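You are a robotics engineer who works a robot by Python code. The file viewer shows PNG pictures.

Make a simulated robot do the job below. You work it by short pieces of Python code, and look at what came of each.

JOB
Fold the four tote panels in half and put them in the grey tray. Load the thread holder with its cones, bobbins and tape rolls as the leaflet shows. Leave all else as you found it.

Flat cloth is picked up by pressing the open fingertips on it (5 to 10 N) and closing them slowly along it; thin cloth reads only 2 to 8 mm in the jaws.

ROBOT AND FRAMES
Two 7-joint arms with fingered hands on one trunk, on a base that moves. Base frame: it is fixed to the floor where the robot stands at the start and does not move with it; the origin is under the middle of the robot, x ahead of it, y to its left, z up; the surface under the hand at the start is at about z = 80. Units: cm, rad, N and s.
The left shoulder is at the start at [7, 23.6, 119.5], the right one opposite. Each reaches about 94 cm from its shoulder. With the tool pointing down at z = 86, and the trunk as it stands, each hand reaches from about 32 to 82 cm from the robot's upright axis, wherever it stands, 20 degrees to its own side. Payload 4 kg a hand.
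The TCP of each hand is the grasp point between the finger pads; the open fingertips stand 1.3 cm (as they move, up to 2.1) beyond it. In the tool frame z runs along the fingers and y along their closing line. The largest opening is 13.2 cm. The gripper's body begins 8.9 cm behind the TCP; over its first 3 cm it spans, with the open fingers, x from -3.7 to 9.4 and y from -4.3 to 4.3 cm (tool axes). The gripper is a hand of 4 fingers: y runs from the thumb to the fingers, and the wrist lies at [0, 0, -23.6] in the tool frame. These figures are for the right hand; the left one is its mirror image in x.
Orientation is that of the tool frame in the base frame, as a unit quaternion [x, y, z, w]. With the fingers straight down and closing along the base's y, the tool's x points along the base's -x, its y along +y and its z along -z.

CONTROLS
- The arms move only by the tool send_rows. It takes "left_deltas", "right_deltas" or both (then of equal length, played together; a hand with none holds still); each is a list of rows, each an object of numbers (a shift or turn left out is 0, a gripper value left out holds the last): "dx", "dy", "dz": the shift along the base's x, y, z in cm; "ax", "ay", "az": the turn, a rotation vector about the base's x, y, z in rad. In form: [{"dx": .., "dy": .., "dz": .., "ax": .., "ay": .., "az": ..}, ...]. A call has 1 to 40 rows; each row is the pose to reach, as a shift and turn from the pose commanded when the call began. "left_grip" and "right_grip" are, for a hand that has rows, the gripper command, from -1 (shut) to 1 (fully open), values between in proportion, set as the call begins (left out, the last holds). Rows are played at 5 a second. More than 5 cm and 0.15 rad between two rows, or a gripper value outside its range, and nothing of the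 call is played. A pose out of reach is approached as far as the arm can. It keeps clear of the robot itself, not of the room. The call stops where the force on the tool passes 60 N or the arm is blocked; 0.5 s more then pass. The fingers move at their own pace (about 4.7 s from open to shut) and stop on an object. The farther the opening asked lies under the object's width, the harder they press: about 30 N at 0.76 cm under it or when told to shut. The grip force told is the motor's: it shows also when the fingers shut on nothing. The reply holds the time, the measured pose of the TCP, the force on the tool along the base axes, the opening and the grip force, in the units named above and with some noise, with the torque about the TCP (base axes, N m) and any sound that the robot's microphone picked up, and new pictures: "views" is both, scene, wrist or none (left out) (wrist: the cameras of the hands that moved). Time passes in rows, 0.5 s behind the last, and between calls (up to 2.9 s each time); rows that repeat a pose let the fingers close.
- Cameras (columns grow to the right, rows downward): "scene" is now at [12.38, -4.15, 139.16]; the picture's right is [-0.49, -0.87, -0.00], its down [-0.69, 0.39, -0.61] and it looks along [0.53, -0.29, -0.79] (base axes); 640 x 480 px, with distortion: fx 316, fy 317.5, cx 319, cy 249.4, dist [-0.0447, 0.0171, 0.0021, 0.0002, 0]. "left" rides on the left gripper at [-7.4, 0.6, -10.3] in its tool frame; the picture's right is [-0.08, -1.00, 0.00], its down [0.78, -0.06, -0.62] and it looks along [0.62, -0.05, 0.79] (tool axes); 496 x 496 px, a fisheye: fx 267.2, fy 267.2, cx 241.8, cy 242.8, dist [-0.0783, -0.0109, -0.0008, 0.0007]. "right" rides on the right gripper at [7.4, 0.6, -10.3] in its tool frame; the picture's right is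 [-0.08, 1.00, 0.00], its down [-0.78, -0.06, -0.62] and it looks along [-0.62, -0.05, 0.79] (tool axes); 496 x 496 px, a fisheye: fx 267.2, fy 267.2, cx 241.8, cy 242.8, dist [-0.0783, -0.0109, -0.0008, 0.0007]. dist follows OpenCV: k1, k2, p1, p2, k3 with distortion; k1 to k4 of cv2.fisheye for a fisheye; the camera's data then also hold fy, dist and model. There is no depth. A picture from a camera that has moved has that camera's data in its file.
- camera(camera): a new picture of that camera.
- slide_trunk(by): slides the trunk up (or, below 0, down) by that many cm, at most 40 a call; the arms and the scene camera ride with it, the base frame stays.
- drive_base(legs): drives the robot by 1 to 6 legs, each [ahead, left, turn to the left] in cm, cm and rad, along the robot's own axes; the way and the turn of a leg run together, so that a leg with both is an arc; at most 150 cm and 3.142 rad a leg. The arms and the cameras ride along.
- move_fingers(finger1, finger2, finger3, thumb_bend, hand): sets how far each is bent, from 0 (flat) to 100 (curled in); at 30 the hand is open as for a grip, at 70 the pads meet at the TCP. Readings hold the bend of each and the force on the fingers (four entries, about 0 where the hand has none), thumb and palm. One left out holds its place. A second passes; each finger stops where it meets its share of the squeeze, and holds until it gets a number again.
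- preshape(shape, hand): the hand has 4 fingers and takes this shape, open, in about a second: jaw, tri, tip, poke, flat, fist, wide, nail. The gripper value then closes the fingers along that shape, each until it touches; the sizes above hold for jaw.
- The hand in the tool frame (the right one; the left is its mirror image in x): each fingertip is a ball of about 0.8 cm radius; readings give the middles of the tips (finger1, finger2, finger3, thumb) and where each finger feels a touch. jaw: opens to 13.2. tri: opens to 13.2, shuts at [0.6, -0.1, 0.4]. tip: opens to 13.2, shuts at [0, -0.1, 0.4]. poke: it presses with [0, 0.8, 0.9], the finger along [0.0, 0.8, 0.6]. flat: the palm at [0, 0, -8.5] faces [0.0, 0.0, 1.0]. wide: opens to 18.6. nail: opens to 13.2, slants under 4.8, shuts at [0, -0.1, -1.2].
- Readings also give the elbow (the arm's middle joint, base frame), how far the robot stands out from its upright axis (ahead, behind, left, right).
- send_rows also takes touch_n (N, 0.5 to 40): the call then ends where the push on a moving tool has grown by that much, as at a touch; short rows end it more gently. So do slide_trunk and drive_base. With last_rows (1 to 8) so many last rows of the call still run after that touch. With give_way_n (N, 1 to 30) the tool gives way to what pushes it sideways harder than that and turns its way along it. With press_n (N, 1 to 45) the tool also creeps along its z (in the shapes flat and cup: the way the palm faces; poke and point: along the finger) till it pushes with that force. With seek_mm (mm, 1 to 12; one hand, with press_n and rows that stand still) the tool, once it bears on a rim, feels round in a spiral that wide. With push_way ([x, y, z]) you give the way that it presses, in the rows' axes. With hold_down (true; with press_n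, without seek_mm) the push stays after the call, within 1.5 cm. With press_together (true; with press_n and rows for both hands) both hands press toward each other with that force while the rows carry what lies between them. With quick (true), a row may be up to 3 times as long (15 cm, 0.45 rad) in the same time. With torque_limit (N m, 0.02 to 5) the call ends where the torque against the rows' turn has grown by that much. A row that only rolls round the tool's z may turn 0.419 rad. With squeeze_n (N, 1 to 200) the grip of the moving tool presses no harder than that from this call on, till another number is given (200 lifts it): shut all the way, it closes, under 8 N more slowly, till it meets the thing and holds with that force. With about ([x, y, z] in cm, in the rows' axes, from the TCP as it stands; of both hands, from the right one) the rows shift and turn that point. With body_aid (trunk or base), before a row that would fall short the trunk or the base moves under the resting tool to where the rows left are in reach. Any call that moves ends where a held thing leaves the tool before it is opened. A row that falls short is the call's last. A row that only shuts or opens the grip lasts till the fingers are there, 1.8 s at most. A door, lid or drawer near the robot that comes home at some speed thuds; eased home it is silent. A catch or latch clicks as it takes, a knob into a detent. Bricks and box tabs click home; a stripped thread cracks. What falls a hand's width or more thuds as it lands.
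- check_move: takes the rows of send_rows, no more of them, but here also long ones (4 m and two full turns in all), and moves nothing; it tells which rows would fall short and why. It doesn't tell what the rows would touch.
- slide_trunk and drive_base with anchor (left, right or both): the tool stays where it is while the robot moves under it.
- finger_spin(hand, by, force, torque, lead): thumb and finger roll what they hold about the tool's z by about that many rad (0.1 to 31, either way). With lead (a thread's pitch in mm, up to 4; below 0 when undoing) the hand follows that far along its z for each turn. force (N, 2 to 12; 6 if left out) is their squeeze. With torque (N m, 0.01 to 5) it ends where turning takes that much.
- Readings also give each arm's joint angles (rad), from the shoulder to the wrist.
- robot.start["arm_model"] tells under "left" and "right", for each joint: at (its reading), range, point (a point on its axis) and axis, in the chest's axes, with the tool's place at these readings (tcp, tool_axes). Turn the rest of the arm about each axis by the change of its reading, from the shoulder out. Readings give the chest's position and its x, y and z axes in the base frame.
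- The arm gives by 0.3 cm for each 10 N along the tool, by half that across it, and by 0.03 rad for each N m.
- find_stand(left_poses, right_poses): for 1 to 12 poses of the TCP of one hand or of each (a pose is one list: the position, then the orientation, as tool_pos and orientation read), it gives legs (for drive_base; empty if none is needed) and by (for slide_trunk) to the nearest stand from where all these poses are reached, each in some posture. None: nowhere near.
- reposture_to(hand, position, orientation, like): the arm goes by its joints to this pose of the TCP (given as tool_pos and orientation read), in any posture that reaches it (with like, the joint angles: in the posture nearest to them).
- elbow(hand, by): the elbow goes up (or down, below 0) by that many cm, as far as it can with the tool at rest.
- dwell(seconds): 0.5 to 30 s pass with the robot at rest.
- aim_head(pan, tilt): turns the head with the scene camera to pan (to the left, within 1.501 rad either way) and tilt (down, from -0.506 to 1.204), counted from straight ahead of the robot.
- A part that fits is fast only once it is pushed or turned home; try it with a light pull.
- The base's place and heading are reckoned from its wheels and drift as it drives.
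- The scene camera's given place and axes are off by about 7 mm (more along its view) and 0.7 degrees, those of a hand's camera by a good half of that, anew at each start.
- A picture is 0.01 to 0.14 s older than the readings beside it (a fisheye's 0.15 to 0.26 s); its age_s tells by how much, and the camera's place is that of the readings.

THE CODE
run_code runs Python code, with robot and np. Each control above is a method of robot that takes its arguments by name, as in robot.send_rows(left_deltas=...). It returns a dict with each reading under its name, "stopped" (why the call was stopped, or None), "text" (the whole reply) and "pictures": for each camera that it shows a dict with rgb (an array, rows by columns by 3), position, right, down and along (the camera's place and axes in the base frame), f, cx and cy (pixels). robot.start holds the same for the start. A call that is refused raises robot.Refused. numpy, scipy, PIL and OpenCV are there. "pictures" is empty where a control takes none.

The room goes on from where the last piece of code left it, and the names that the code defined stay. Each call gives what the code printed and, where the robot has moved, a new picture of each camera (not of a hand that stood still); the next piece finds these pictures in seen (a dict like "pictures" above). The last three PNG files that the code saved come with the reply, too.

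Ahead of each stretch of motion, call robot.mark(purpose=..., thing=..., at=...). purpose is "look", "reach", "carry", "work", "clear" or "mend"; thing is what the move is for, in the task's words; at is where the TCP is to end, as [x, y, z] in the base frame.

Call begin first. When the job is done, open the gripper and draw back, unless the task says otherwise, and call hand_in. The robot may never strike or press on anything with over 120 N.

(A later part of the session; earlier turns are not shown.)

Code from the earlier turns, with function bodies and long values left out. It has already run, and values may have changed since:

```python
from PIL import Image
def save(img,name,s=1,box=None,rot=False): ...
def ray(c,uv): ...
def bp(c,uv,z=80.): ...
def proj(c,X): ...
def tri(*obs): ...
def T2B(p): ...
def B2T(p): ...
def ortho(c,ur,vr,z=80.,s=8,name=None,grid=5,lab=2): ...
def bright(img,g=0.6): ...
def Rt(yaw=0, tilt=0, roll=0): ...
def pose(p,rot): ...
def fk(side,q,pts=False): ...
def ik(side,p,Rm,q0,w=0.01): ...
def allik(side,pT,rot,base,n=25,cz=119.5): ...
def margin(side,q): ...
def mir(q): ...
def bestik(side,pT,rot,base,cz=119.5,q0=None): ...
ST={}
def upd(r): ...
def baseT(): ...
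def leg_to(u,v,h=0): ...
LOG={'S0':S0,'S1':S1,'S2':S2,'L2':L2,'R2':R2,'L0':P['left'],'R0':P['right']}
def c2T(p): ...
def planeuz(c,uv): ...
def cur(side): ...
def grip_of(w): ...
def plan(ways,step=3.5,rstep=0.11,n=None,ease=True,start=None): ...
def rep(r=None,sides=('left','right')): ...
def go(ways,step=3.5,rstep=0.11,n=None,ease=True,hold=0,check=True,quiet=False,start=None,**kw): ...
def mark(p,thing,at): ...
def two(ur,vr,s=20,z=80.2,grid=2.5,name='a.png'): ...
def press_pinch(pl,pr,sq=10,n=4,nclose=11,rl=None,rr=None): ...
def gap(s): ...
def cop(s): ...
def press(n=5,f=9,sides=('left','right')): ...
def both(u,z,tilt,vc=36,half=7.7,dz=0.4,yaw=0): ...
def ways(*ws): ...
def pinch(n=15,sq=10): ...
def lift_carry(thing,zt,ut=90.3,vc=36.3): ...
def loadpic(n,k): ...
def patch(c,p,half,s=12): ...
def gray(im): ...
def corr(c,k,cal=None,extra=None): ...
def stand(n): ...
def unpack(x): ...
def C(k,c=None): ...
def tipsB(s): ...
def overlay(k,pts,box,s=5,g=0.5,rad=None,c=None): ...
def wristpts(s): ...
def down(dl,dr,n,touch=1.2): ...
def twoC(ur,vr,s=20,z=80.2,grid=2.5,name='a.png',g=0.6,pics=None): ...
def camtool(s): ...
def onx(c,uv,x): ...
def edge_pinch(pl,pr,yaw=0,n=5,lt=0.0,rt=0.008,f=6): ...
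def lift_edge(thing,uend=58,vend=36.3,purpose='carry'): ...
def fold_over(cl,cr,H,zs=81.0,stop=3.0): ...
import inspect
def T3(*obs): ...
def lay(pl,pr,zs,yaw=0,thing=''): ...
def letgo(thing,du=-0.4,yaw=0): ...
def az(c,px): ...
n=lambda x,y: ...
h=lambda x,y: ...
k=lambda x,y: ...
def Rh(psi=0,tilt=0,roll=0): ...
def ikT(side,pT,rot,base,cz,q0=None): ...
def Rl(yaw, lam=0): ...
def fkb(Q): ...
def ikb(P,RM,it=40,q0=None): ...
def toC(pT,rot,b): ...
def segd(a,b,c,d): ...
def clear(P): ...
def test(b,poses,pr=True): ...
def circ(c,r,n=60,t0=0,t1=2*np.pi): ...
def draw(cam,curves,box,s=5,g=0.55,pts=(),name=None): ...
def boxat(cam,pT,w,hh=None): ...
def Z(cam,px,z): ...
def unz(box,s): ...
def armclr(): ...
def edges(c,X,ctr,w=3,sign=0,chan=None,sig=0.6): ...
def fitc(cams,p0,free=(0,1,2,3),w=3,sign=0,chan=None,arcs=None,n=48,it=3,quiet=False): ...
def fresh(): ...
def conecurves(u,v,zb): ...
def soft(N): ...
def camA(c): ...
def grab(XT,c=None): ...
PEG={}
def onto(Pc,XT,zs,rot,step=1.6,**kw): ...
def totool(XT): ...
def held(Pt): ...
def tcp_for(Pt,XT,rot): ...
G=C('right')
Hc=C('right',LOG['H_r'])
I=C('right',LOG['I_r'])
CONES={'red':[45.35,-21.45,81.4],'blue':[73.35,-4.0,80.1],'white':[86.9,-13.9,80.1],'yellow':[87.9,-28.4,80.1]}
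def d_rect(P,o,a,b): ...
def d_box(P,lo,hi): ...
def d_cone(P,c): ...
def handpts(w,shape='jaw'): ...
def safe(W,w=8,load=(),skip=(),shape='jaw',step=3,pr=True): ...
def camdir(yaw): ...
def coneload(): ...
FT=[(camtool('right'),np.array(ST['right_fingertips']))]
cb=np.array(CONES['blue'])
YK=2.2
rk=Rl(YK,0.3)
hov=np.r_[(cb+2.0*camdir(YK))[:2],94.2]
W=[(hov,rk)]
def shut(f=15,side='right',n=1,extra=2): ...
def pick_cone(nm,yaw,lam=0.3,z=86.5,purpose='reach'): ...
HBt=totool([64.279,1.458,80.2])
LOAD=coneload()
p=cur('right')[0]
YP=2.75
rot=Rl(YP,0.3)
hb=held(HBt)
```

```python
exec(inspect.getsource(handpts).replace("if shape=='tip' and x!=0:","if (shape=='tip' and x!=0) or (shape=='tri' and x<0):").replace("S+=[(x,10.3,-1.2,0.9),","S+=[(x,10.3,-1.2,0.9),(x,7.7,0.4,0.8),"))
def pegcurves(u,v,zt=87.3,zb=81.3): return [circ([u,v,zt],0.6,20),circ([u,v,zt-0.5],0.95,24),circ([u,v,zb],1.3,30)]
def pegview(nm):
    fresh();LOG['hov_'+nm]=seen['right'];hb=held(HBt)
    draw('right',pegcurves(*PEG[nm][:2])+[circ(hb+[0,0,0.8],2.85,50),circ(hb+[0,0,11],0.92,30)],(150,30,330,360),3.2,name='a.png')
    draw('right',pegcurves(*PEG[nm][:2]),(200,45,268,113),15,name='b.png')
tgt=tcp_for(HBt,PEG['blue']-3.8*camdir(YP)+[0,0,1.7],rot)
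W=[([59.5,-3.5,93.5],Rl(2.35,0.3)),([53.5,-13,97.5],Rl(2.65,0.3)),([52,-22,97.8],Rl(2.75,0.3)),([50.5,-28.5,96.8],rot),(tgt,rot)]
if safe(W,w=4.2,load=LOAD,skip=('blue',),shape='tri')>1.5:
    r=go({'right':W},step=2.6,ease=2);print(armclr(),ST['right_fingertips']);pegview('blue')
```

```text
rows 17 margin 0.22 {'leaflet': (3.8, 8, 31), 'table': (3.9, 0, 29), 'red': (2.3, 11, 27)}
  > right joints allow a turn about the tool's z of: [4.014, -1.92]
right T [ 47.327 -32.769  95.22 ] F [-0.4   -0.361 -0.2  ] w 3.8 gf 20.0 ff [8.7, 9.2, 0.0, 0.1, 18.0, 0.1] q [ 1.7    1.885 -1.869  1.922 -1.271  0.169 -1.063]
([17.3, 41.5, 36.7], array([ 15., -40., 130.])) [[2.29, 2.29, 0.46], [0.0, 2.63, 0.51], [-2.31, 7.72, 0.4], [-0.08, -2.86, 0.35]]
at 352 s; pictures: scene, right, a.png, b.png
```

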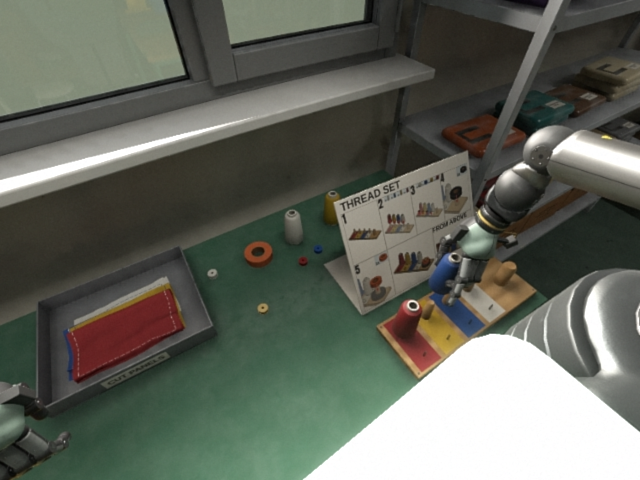

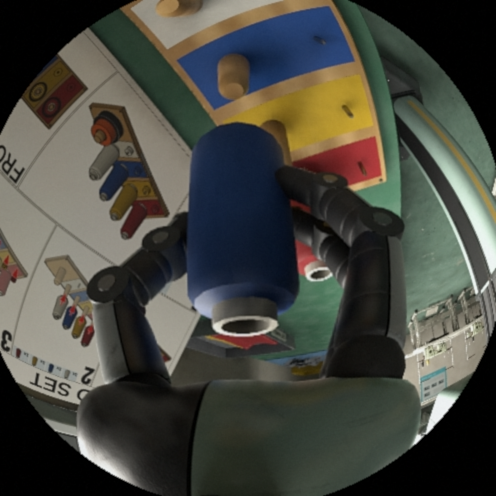

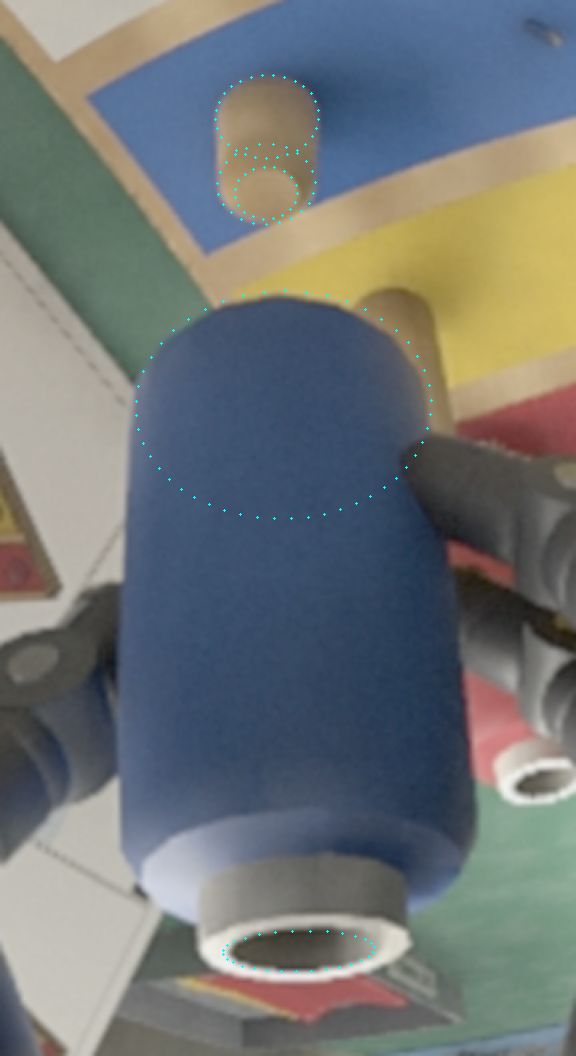

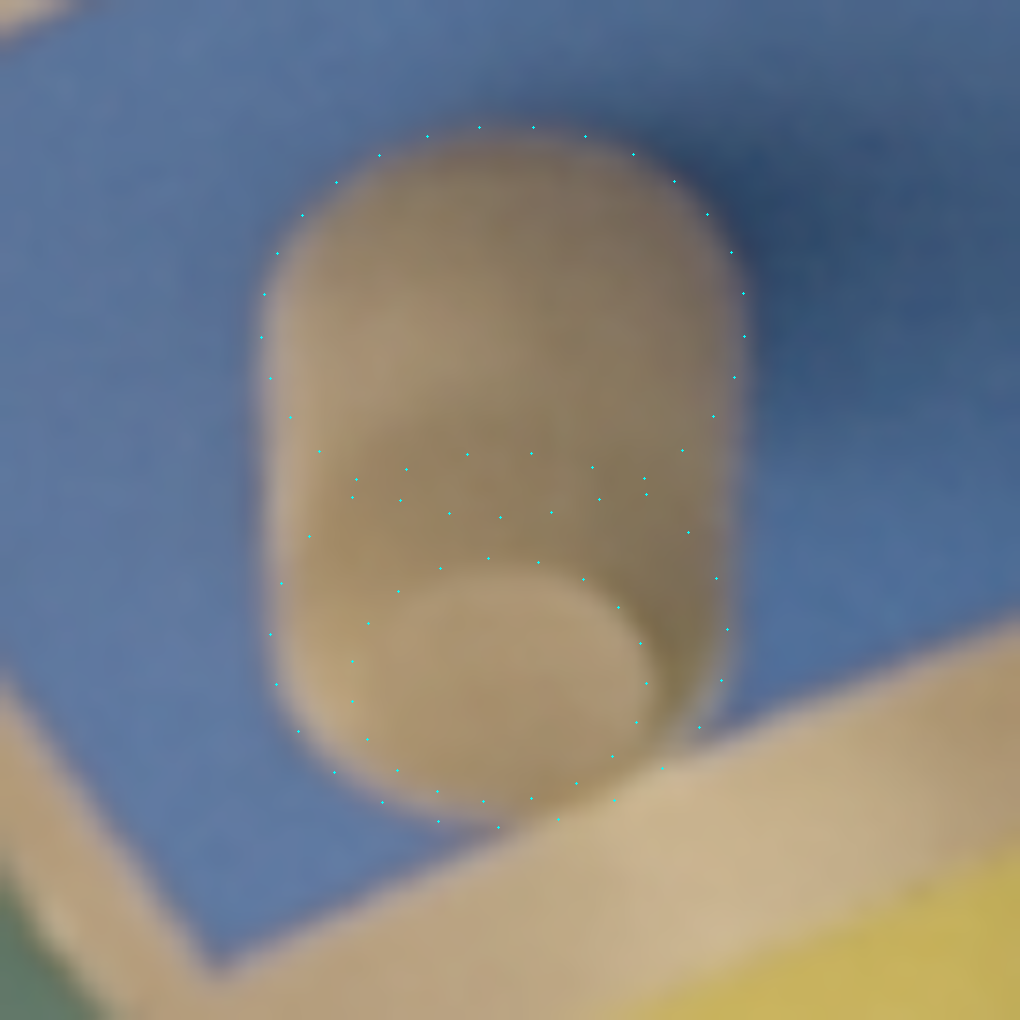

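```python
def seat_cone(nm,rot,d=(0,0,0)):
    P=PEG[nm]+d
    W=[(tcp_for(HBt,[P[0],P[1],z],rot),rot) for z in(88.4,)]
    go({'right':W},step=1.3,quiet=True)
    r=go({'right':[(tcp_for(HBt,[P[0],P[1],80.9],rot),rot)]},step=0.9,touch_n=4);print('foot',held(HBt))
    fresh();LOG['set_'+nm]=seen['right'];save(bright(seen['right'],0.6),'a.png',2.2);save(bright(seen['scene'],0.7),'b.png',8,(380,230,510,360))
seat_cone('blue',rot)
```

```text
STOPPED: stopped in row 11 (right hand): the force on the tool changed by as much as was asked; the commanded pose now lies on the row's line, as far along as the tool got
  > right joints allow a turn about the tool's z of: [4.189, -1.745]
  > stopped in row 11 (right hand): the force on the tool changed by as much as was asked; the commanded pose now lies on the row's line, as far along as the tool got
right T [ 45.861 -36.368  88.23 ] F [-0.119 -0.257 -0.1  ] w 3.8 gf 19.7 ff [9.2, 9.2, 0.0, 0.0, 18.6, 0.0] q [ 1.525  1.838 -1.981  1.772 -1.005  0.197 -1.176]
foot [ 45.767 -36.563  81.89 ]
at 357 s; pictures: scene, right, a.png, b.png
```

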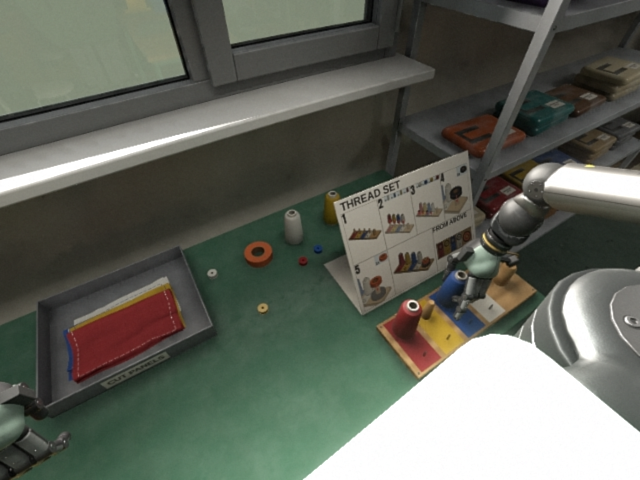

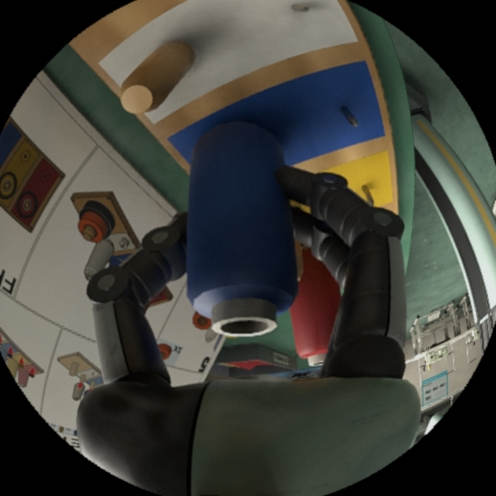

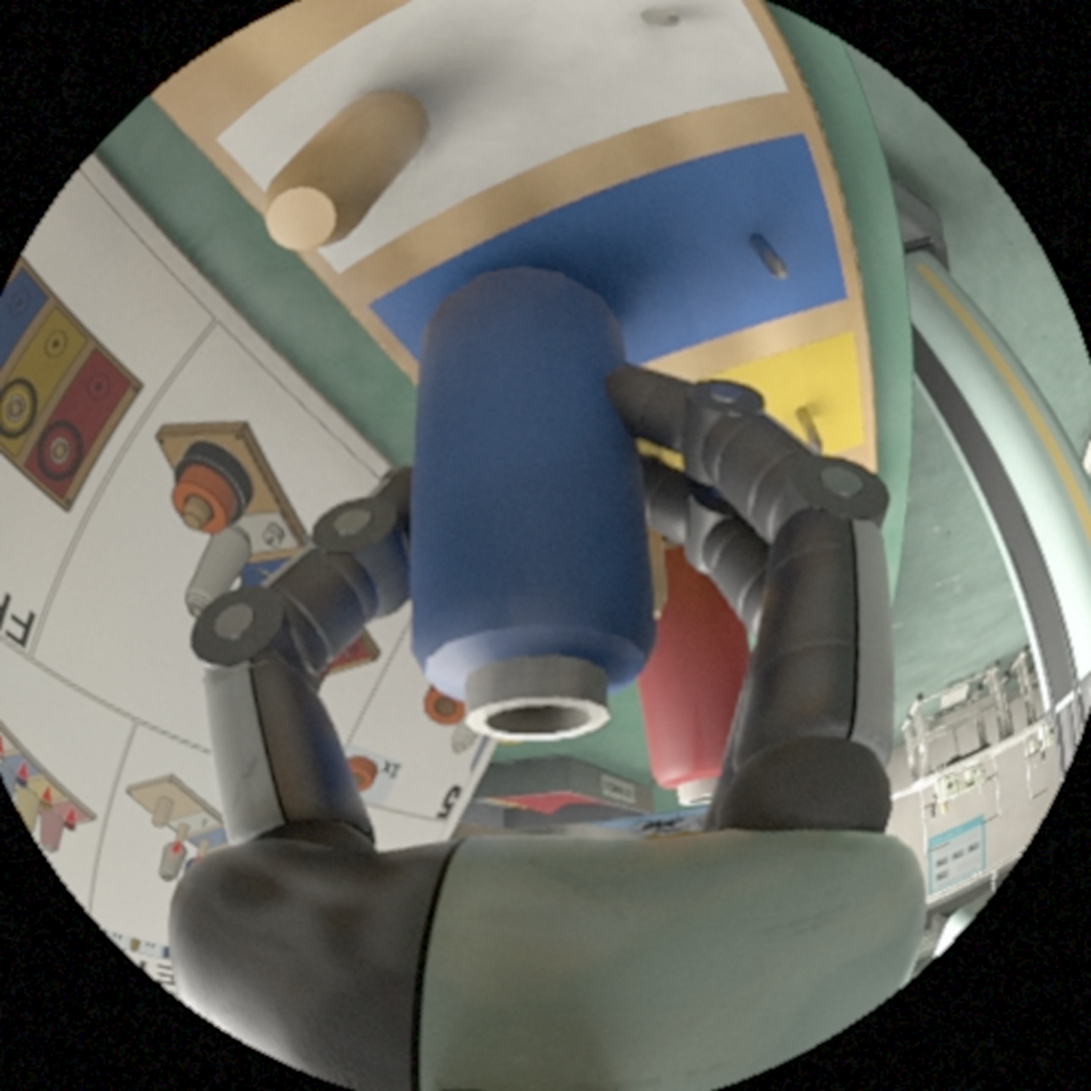

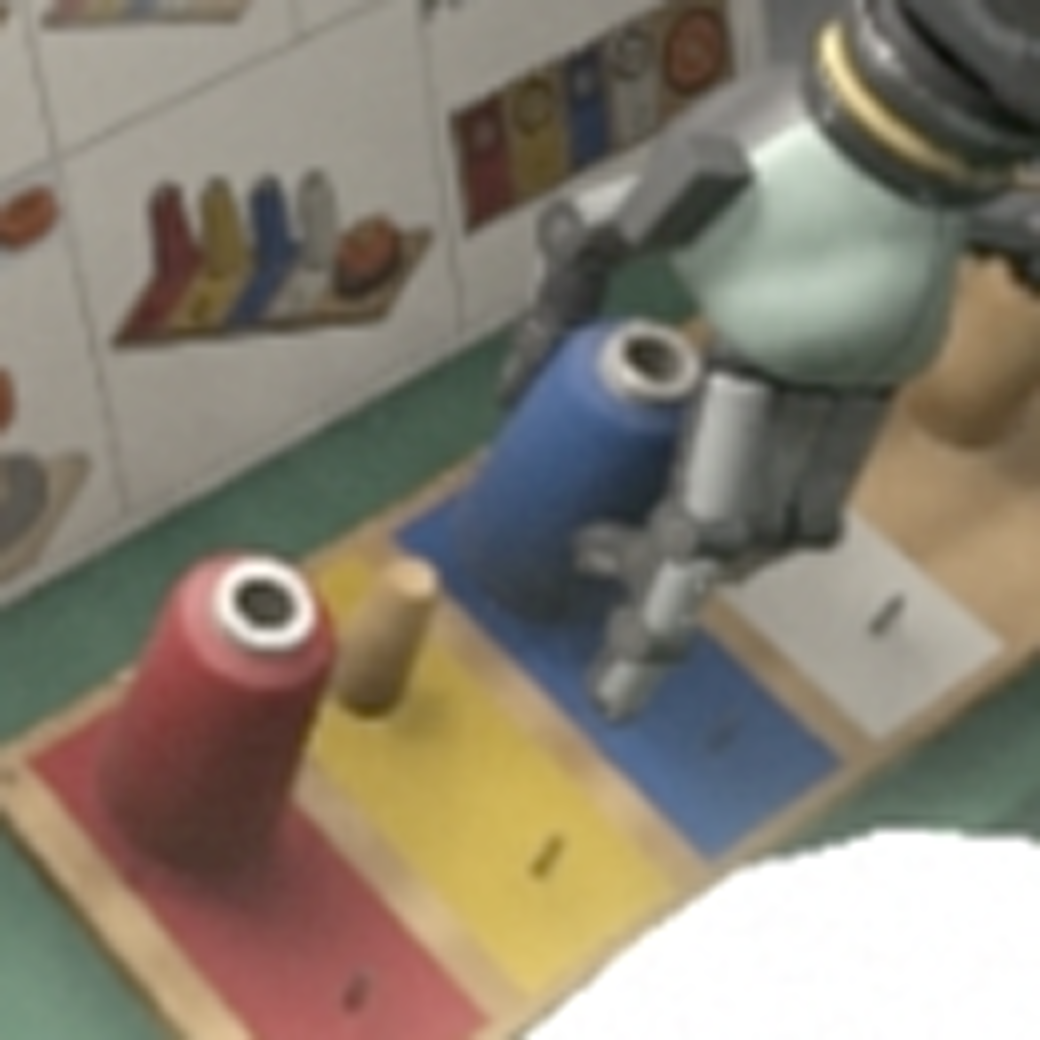

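```python
CONES['blue']=[45.76,-36.55,81.5]
def release(thing,w,at,n=4):
    mark('clear',thing,at);p,r0=cur('right')
    r=upd(robot.send_rows(right_deltas=[{}]*n,right_grip=grip_of(w)));print('w',ST['right_width'],ST['right_finger forces'])
p=cur('right')[0];YK=1.65;rk=Rl(YK,0.3);cb=np.array(CONES['white']);hov=np.r_[(cb+2.2*camdir(YK))[:2],94.2]
W=[(p+[0,0,4],rot),(p+[0.8,2.5,8.3],rot),([49,-20,97.5],Rl(2.7,0.3)),([57,-4,97],Rl(2.3,0.3)),([70,0,96],Rl(1.85,0.3)),([80.5,-7,95],Rl(1.7,0.3)),(hov,rk)]
if safe(W,w=7.5,shape='tri')>0.8:
    release('blue cone',8,p+[0.8,2.5,8.3],3);assert ST['right_width']>5
    mark('reach','white cone',[86.9,-13.9,86.5])
    r=go({'right':W},step=3.2,ease=2);print(armclr())
    fresh();LOG['L_r']=seen['right'];draw('right',conecurves(cb[0],cb[1],80.2),(140,60,340,300),4.5,name='a.png');save(bright(seen['scene'],0.7),'b.png',8,(380,230,510,360))
```

```text
rows 31 margin 0.15 {'leaflet': (5.6, 13, 11), 'sill': (7.3, 30, 18), 'table': (7.9, 0, 7), 'red': (3.0, 9, 7), 'blue': (1.3, 0, 4), 'white': (2.8, 28, 10), 'yellow': (7.8, 30, 11)}
w 7.92 [0.0, 0.1, 0.0, 0.0, 0.0, 0.1]
  > right joints allow a turn about the tool's z of: [2.793, -3.84]
right T [ 84.661 -14.09   94.11 ] F [-0.365 -0.454  0.5  ] w 7.95 gf 0.0 ff [0.0, 0.1, 0.1, 0.1, 0.0, 0.0] q [ 1.513  0.763 -1.733  1.175 -1.084 -0.08   0.403]
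([7.1, 8.2, 44.3], array([ 49., -25., 130.]))
at 366 s; pictures: scene, right, a.png, b.png
```

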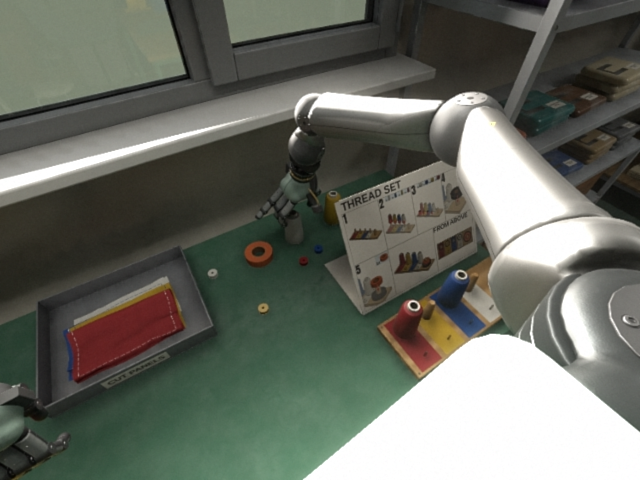

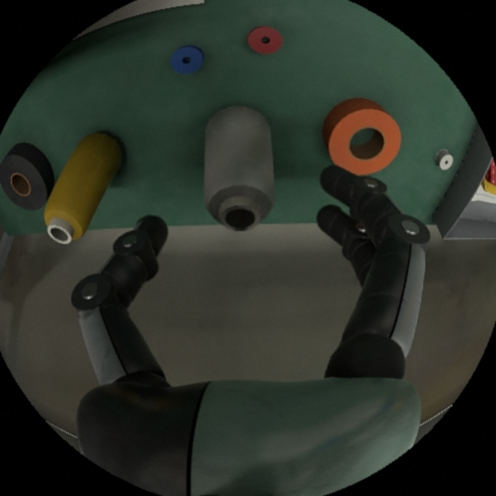

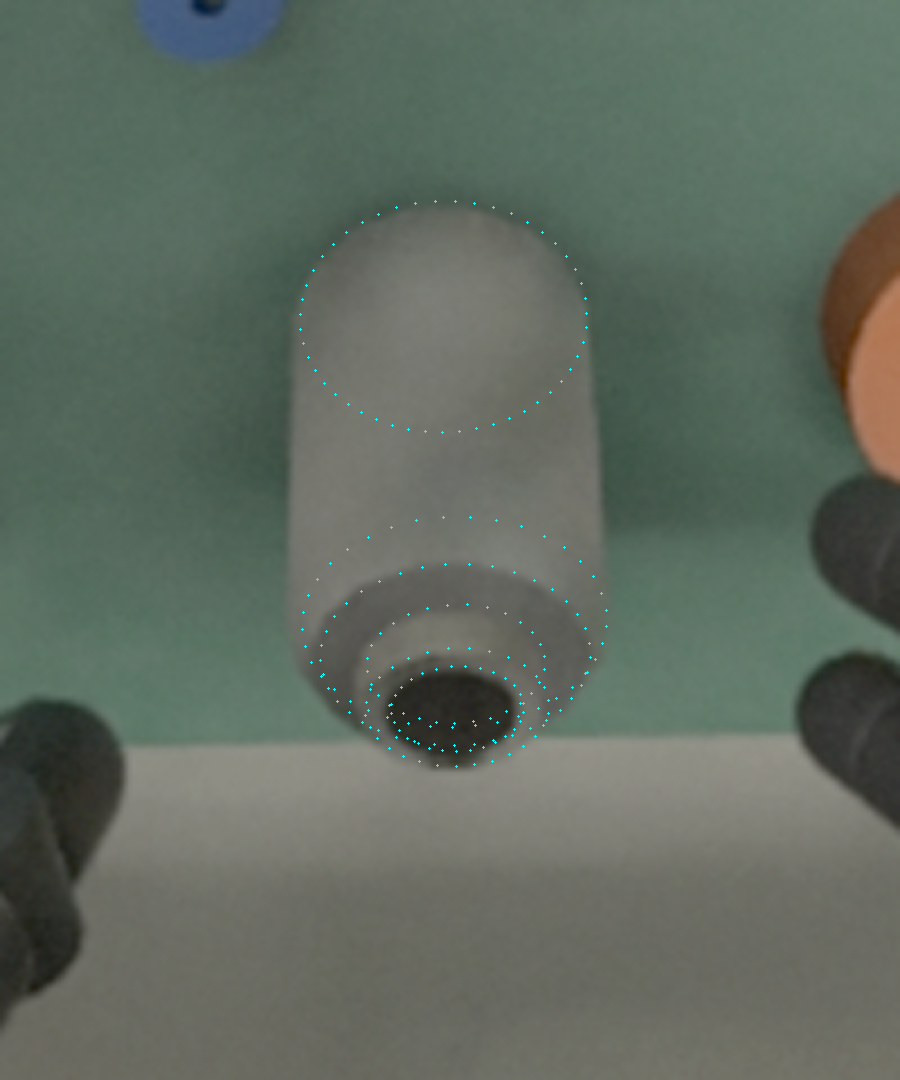

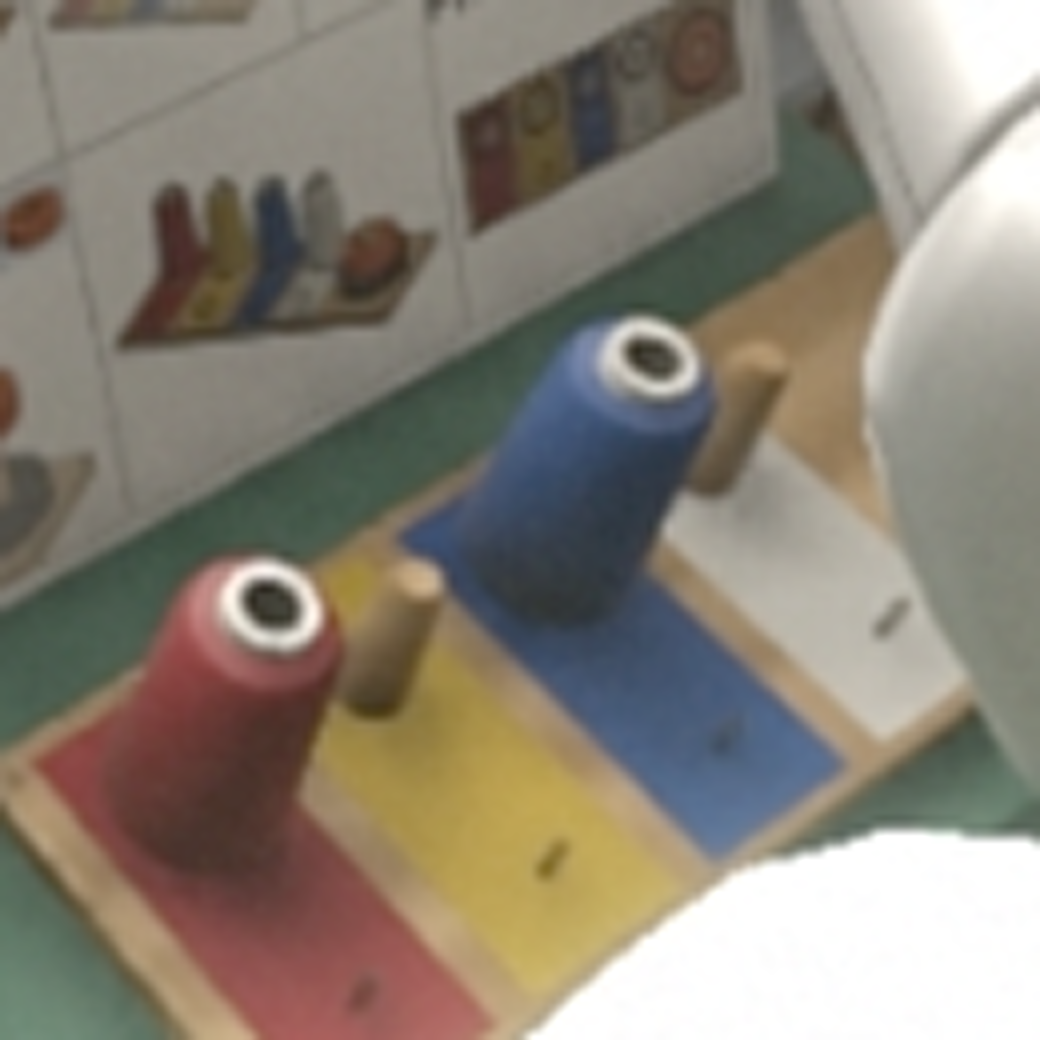

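```python
def shut(f=15,side='right',n=1,extra=2,ok=0.6):
    r=upd(robot.send_rows(**{side+'_deltas':[{}]*n,side+'_grip':-1},squeeze_n=f))
    if ST[side+'_grasp_force']<ok*f: r=upd(robot.send_rows(**{side+'_deltas':[{}]*extra}))
    rep(r,[side]);print(ST[side+'_fingertips'],r.get(side+'_touch'),ST['time_s']);return r
pick_cone('white',YK)
```

```text
fit [ 87.004 -13.987  91.2     0.921] med res px 0.13
rows 4 margin 0.42 {'leaflet': (7.2, 0, 15), 'sill': (7.1, 1, 19), 'table': (4.5, 3, 6), 'yellow': (4.8, 3, 10)}
  > right joints allow a turn about the tool's z of: [6.283, -3.84]
right T [ 87.242 -13.949  86.53 ] F [-0.519 -0.617  0.8  ] w 6.35 gf 0.0 ff [0.0, 0.0, 0.0, 0.1, 0.0, 0.0] q [ 1.382  0.602 -1.765  0.874 -0.951 -0.028  0.302]
([7.4, 7.9, 48.0], array([ 52., -21., 126.]))
  > right joints allow a turn about the tool's z of: [6.283, -3.84]
right T [ 87.267 -13.93   86.58 ] F [-0.059 -0.128  0.8  ] w 3.77 gf 16.4 ff [7.0, 7.8, 0.0, 0.0, 14.4, 0.0] q [ 1.382  0.602 -1.765  0.874 -0.949 -0.028  0.304]
[[2.4, 2.61, 0.51], [0.02, 2.81, 0.51], [-2.37, 9.23, -0.29], [0.01, -2.76, 0.26]] [[2.15, 1.95, 0.55], [0.14, 2.14, 0.48], None, [0.29, -2.19, 0.23]] 370.3
at 370 s; pictures: scene, right, a.png
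```

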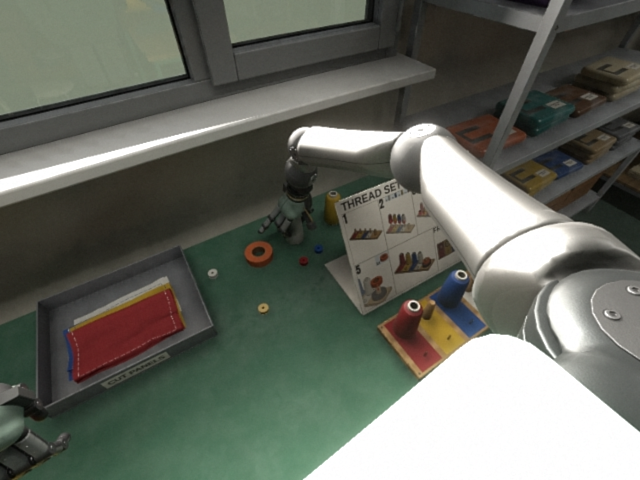

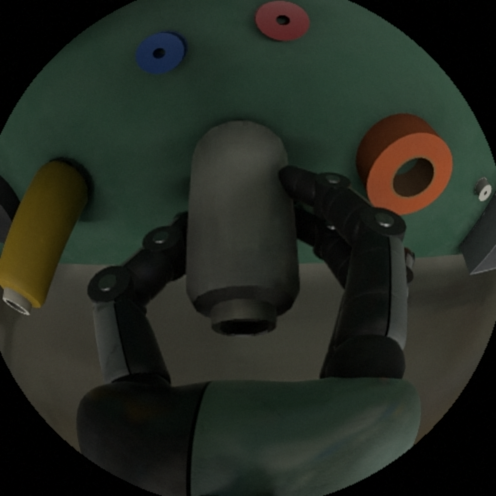

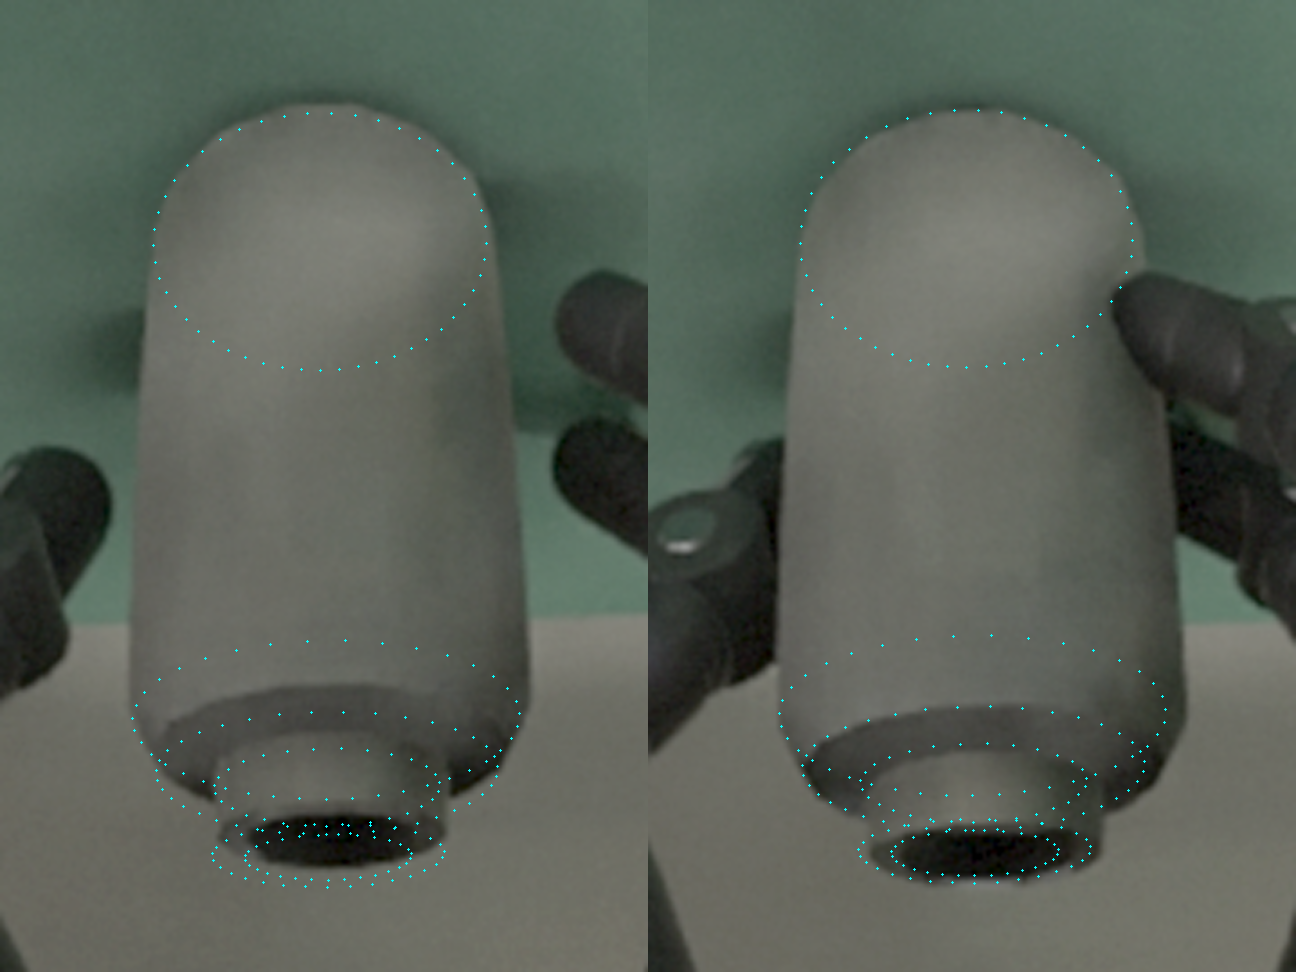

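```python
SB=C('right',LOG['set_blue']);HBv=C('right',LOG['hov_blue'])
print('white peg',Z(SB,k(300,217),87.3),T3((SB,k(300,217)),(HBv,(167,8))))
print('yellow peg',Z(G,k(359,164),87.3),Z(Hc,k(353,172),87.3),Z(I,k(418,70),87.3))
a=draw(SB,pegcurves(45.85,-44.1),(105,25,205,125),7);Image.fromarray(a).save('c.png')
X=Z(SB,k(300,217),87.3);PEG['white']=np.array([0.5*(X[0]+45.85),0.5*(X[1]-44.1),87.3])
HBt=totool([87.0,-13.9,80.2]);LOAD=coneload();p=cur('right')[0]
YP=2.7;rot=Rl(YP,0.3);tgt=tcp_for(HBt,PEG['white']+[0,0,1.3],rot)
W=[(p+[-0.3,0.1,2.5],rk),([81,-7,92],Rl(1.7,0.3)),([70,-1.5,94],Rl(1.9,0.3)),([57,-6,96.3],Rl(2.4,0.3)),([52.8,-20,97.8],Rl(2.7,0.3)),([53,-34,98],rot),([51,-42,97],rot),(tgt,rot)]
if safe(W,w=4.2,load=LOAD,skip=('white',),shape='tri')>1.5:
    mark('carry','white cone',tcp_for(HBt,PEG['white']+[0,0,-5.5],rot))
    r=go({'right':W},step=2.9,ease=2);print(armclr(),ST['right_fingertips']);pegview('white')
```

```text
white peg [ 45.931 -44.168  87.3  ] (array([ 46.133, -44.067,  86.862]), array([0.05, 0.05]))
yellow peg [ 45.576 -28.961  87.3  ] [ 45.661 -28.872  87.3  ] [ 45.638 -28.955  87.3  ]
rows 33 margin 0.19 {'leaflet': (3.7, 18, 30), 'sill': (7.2, 1, 20), 'table': (2.1, 0, 31), 'red': (3.0, 20, 27), 'blue': (2.3, 31, 25), 'yellow': (7.1, 0, 11)}
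  > right joints allow a turn about the tool's z of: [4.363, -1.745]
right T [ 46.109 -43.896  94.96 ] F [-0.459 -0.489 -0.7  ] w 3.71 gf 20.7 ff [8.9, 9.8, 0.0, 0.1, 18.5, 0.1] q [ 1.499  1.85  -1.738  1.559 -1.269  0.311 -1.328]
([18.4, 42.9, 30.1], array([ 17., -41., 132.])) [[2.32, 2.53, 0.58], [-0.01, 2.72, 0.55], [-2.29, 8.51, -0.03], [0.01, -2.76, 0.26]]
at 378 s; pictures: scene, right, c.png, a.png, b.png
```

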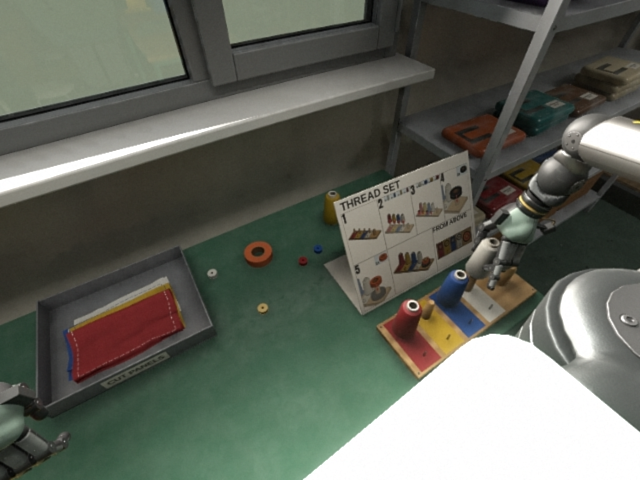

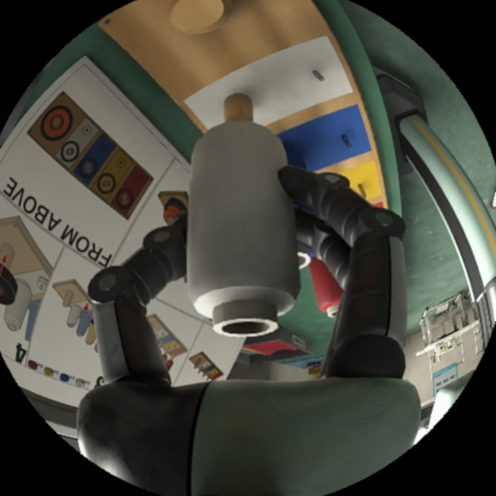

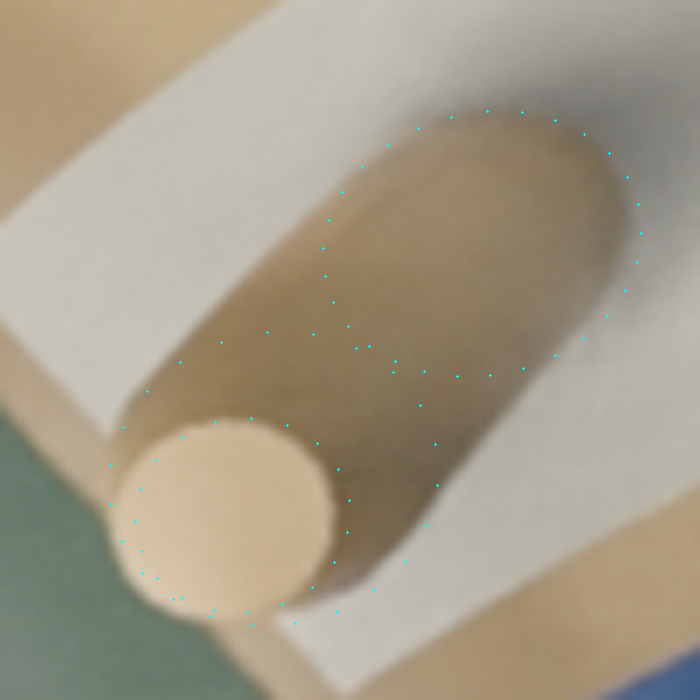

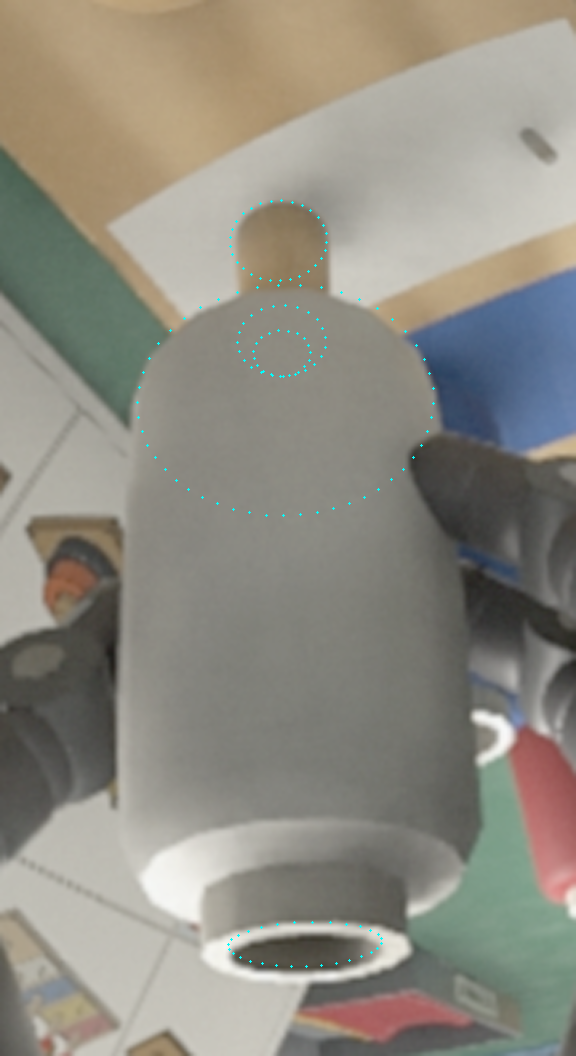

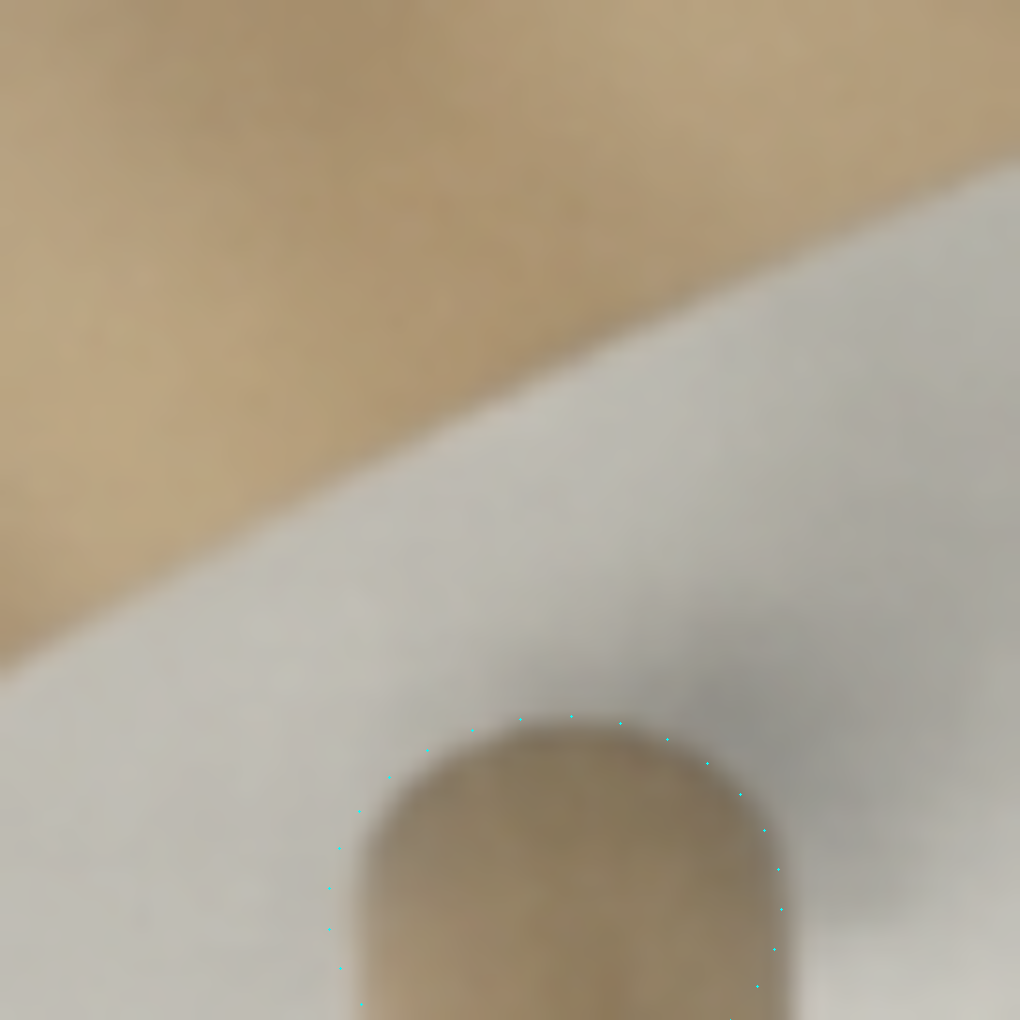

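```python
def drop_cone(nm,rot,d=(0,0,0)):
    P=PEG[nm]+d
    r=go({'right':[(tcp_for(HBt,[P[0],P[1],87.5],rot),rot),(tcp_for(HBt,[P[0],P[1],80.9],rot),rot)]},step=0.9,touch_n=4);print('foot',held(HBt))
    fresh();LOG['set_'+nm]=seen['right'];save(bright(seen['right'],0.6),'a.png',2.2);save(bright(seen['scene'],0.7),'b.png',7,(380,220,530,360))
drop_cone('white',rot,np.array([-0.09,0.04,0]))
```

```text
STOPPED: stopped in row 11 (right hand): the force on the tool changed by as much as was asked; the commanded pose now lies on the row's line, as far along as the tool got
  > right joints allow a turn about the tool's z of: [4.363, -1.745]
  > stopped in row 11 (right hand): the force on the tool changed by as much as was asked; the commanded pose now lies on the row's line, as far along as the tool got
right T [ 46.056 -43.841  88.14 ] F [-0.084 -0.351 -0.2  ] w 3.71 gf 19.5 ff [9.2, 9.8, 0.0, 0.0, 18.7, 0.1] q [ 1.429  1.785 -1.923  1.506 -0.998  0.354 -1.3  ]
foot [ 45.876 -44.036  81.76 ]
at 381 s; pictures: scene, right, a.png, b.png
```

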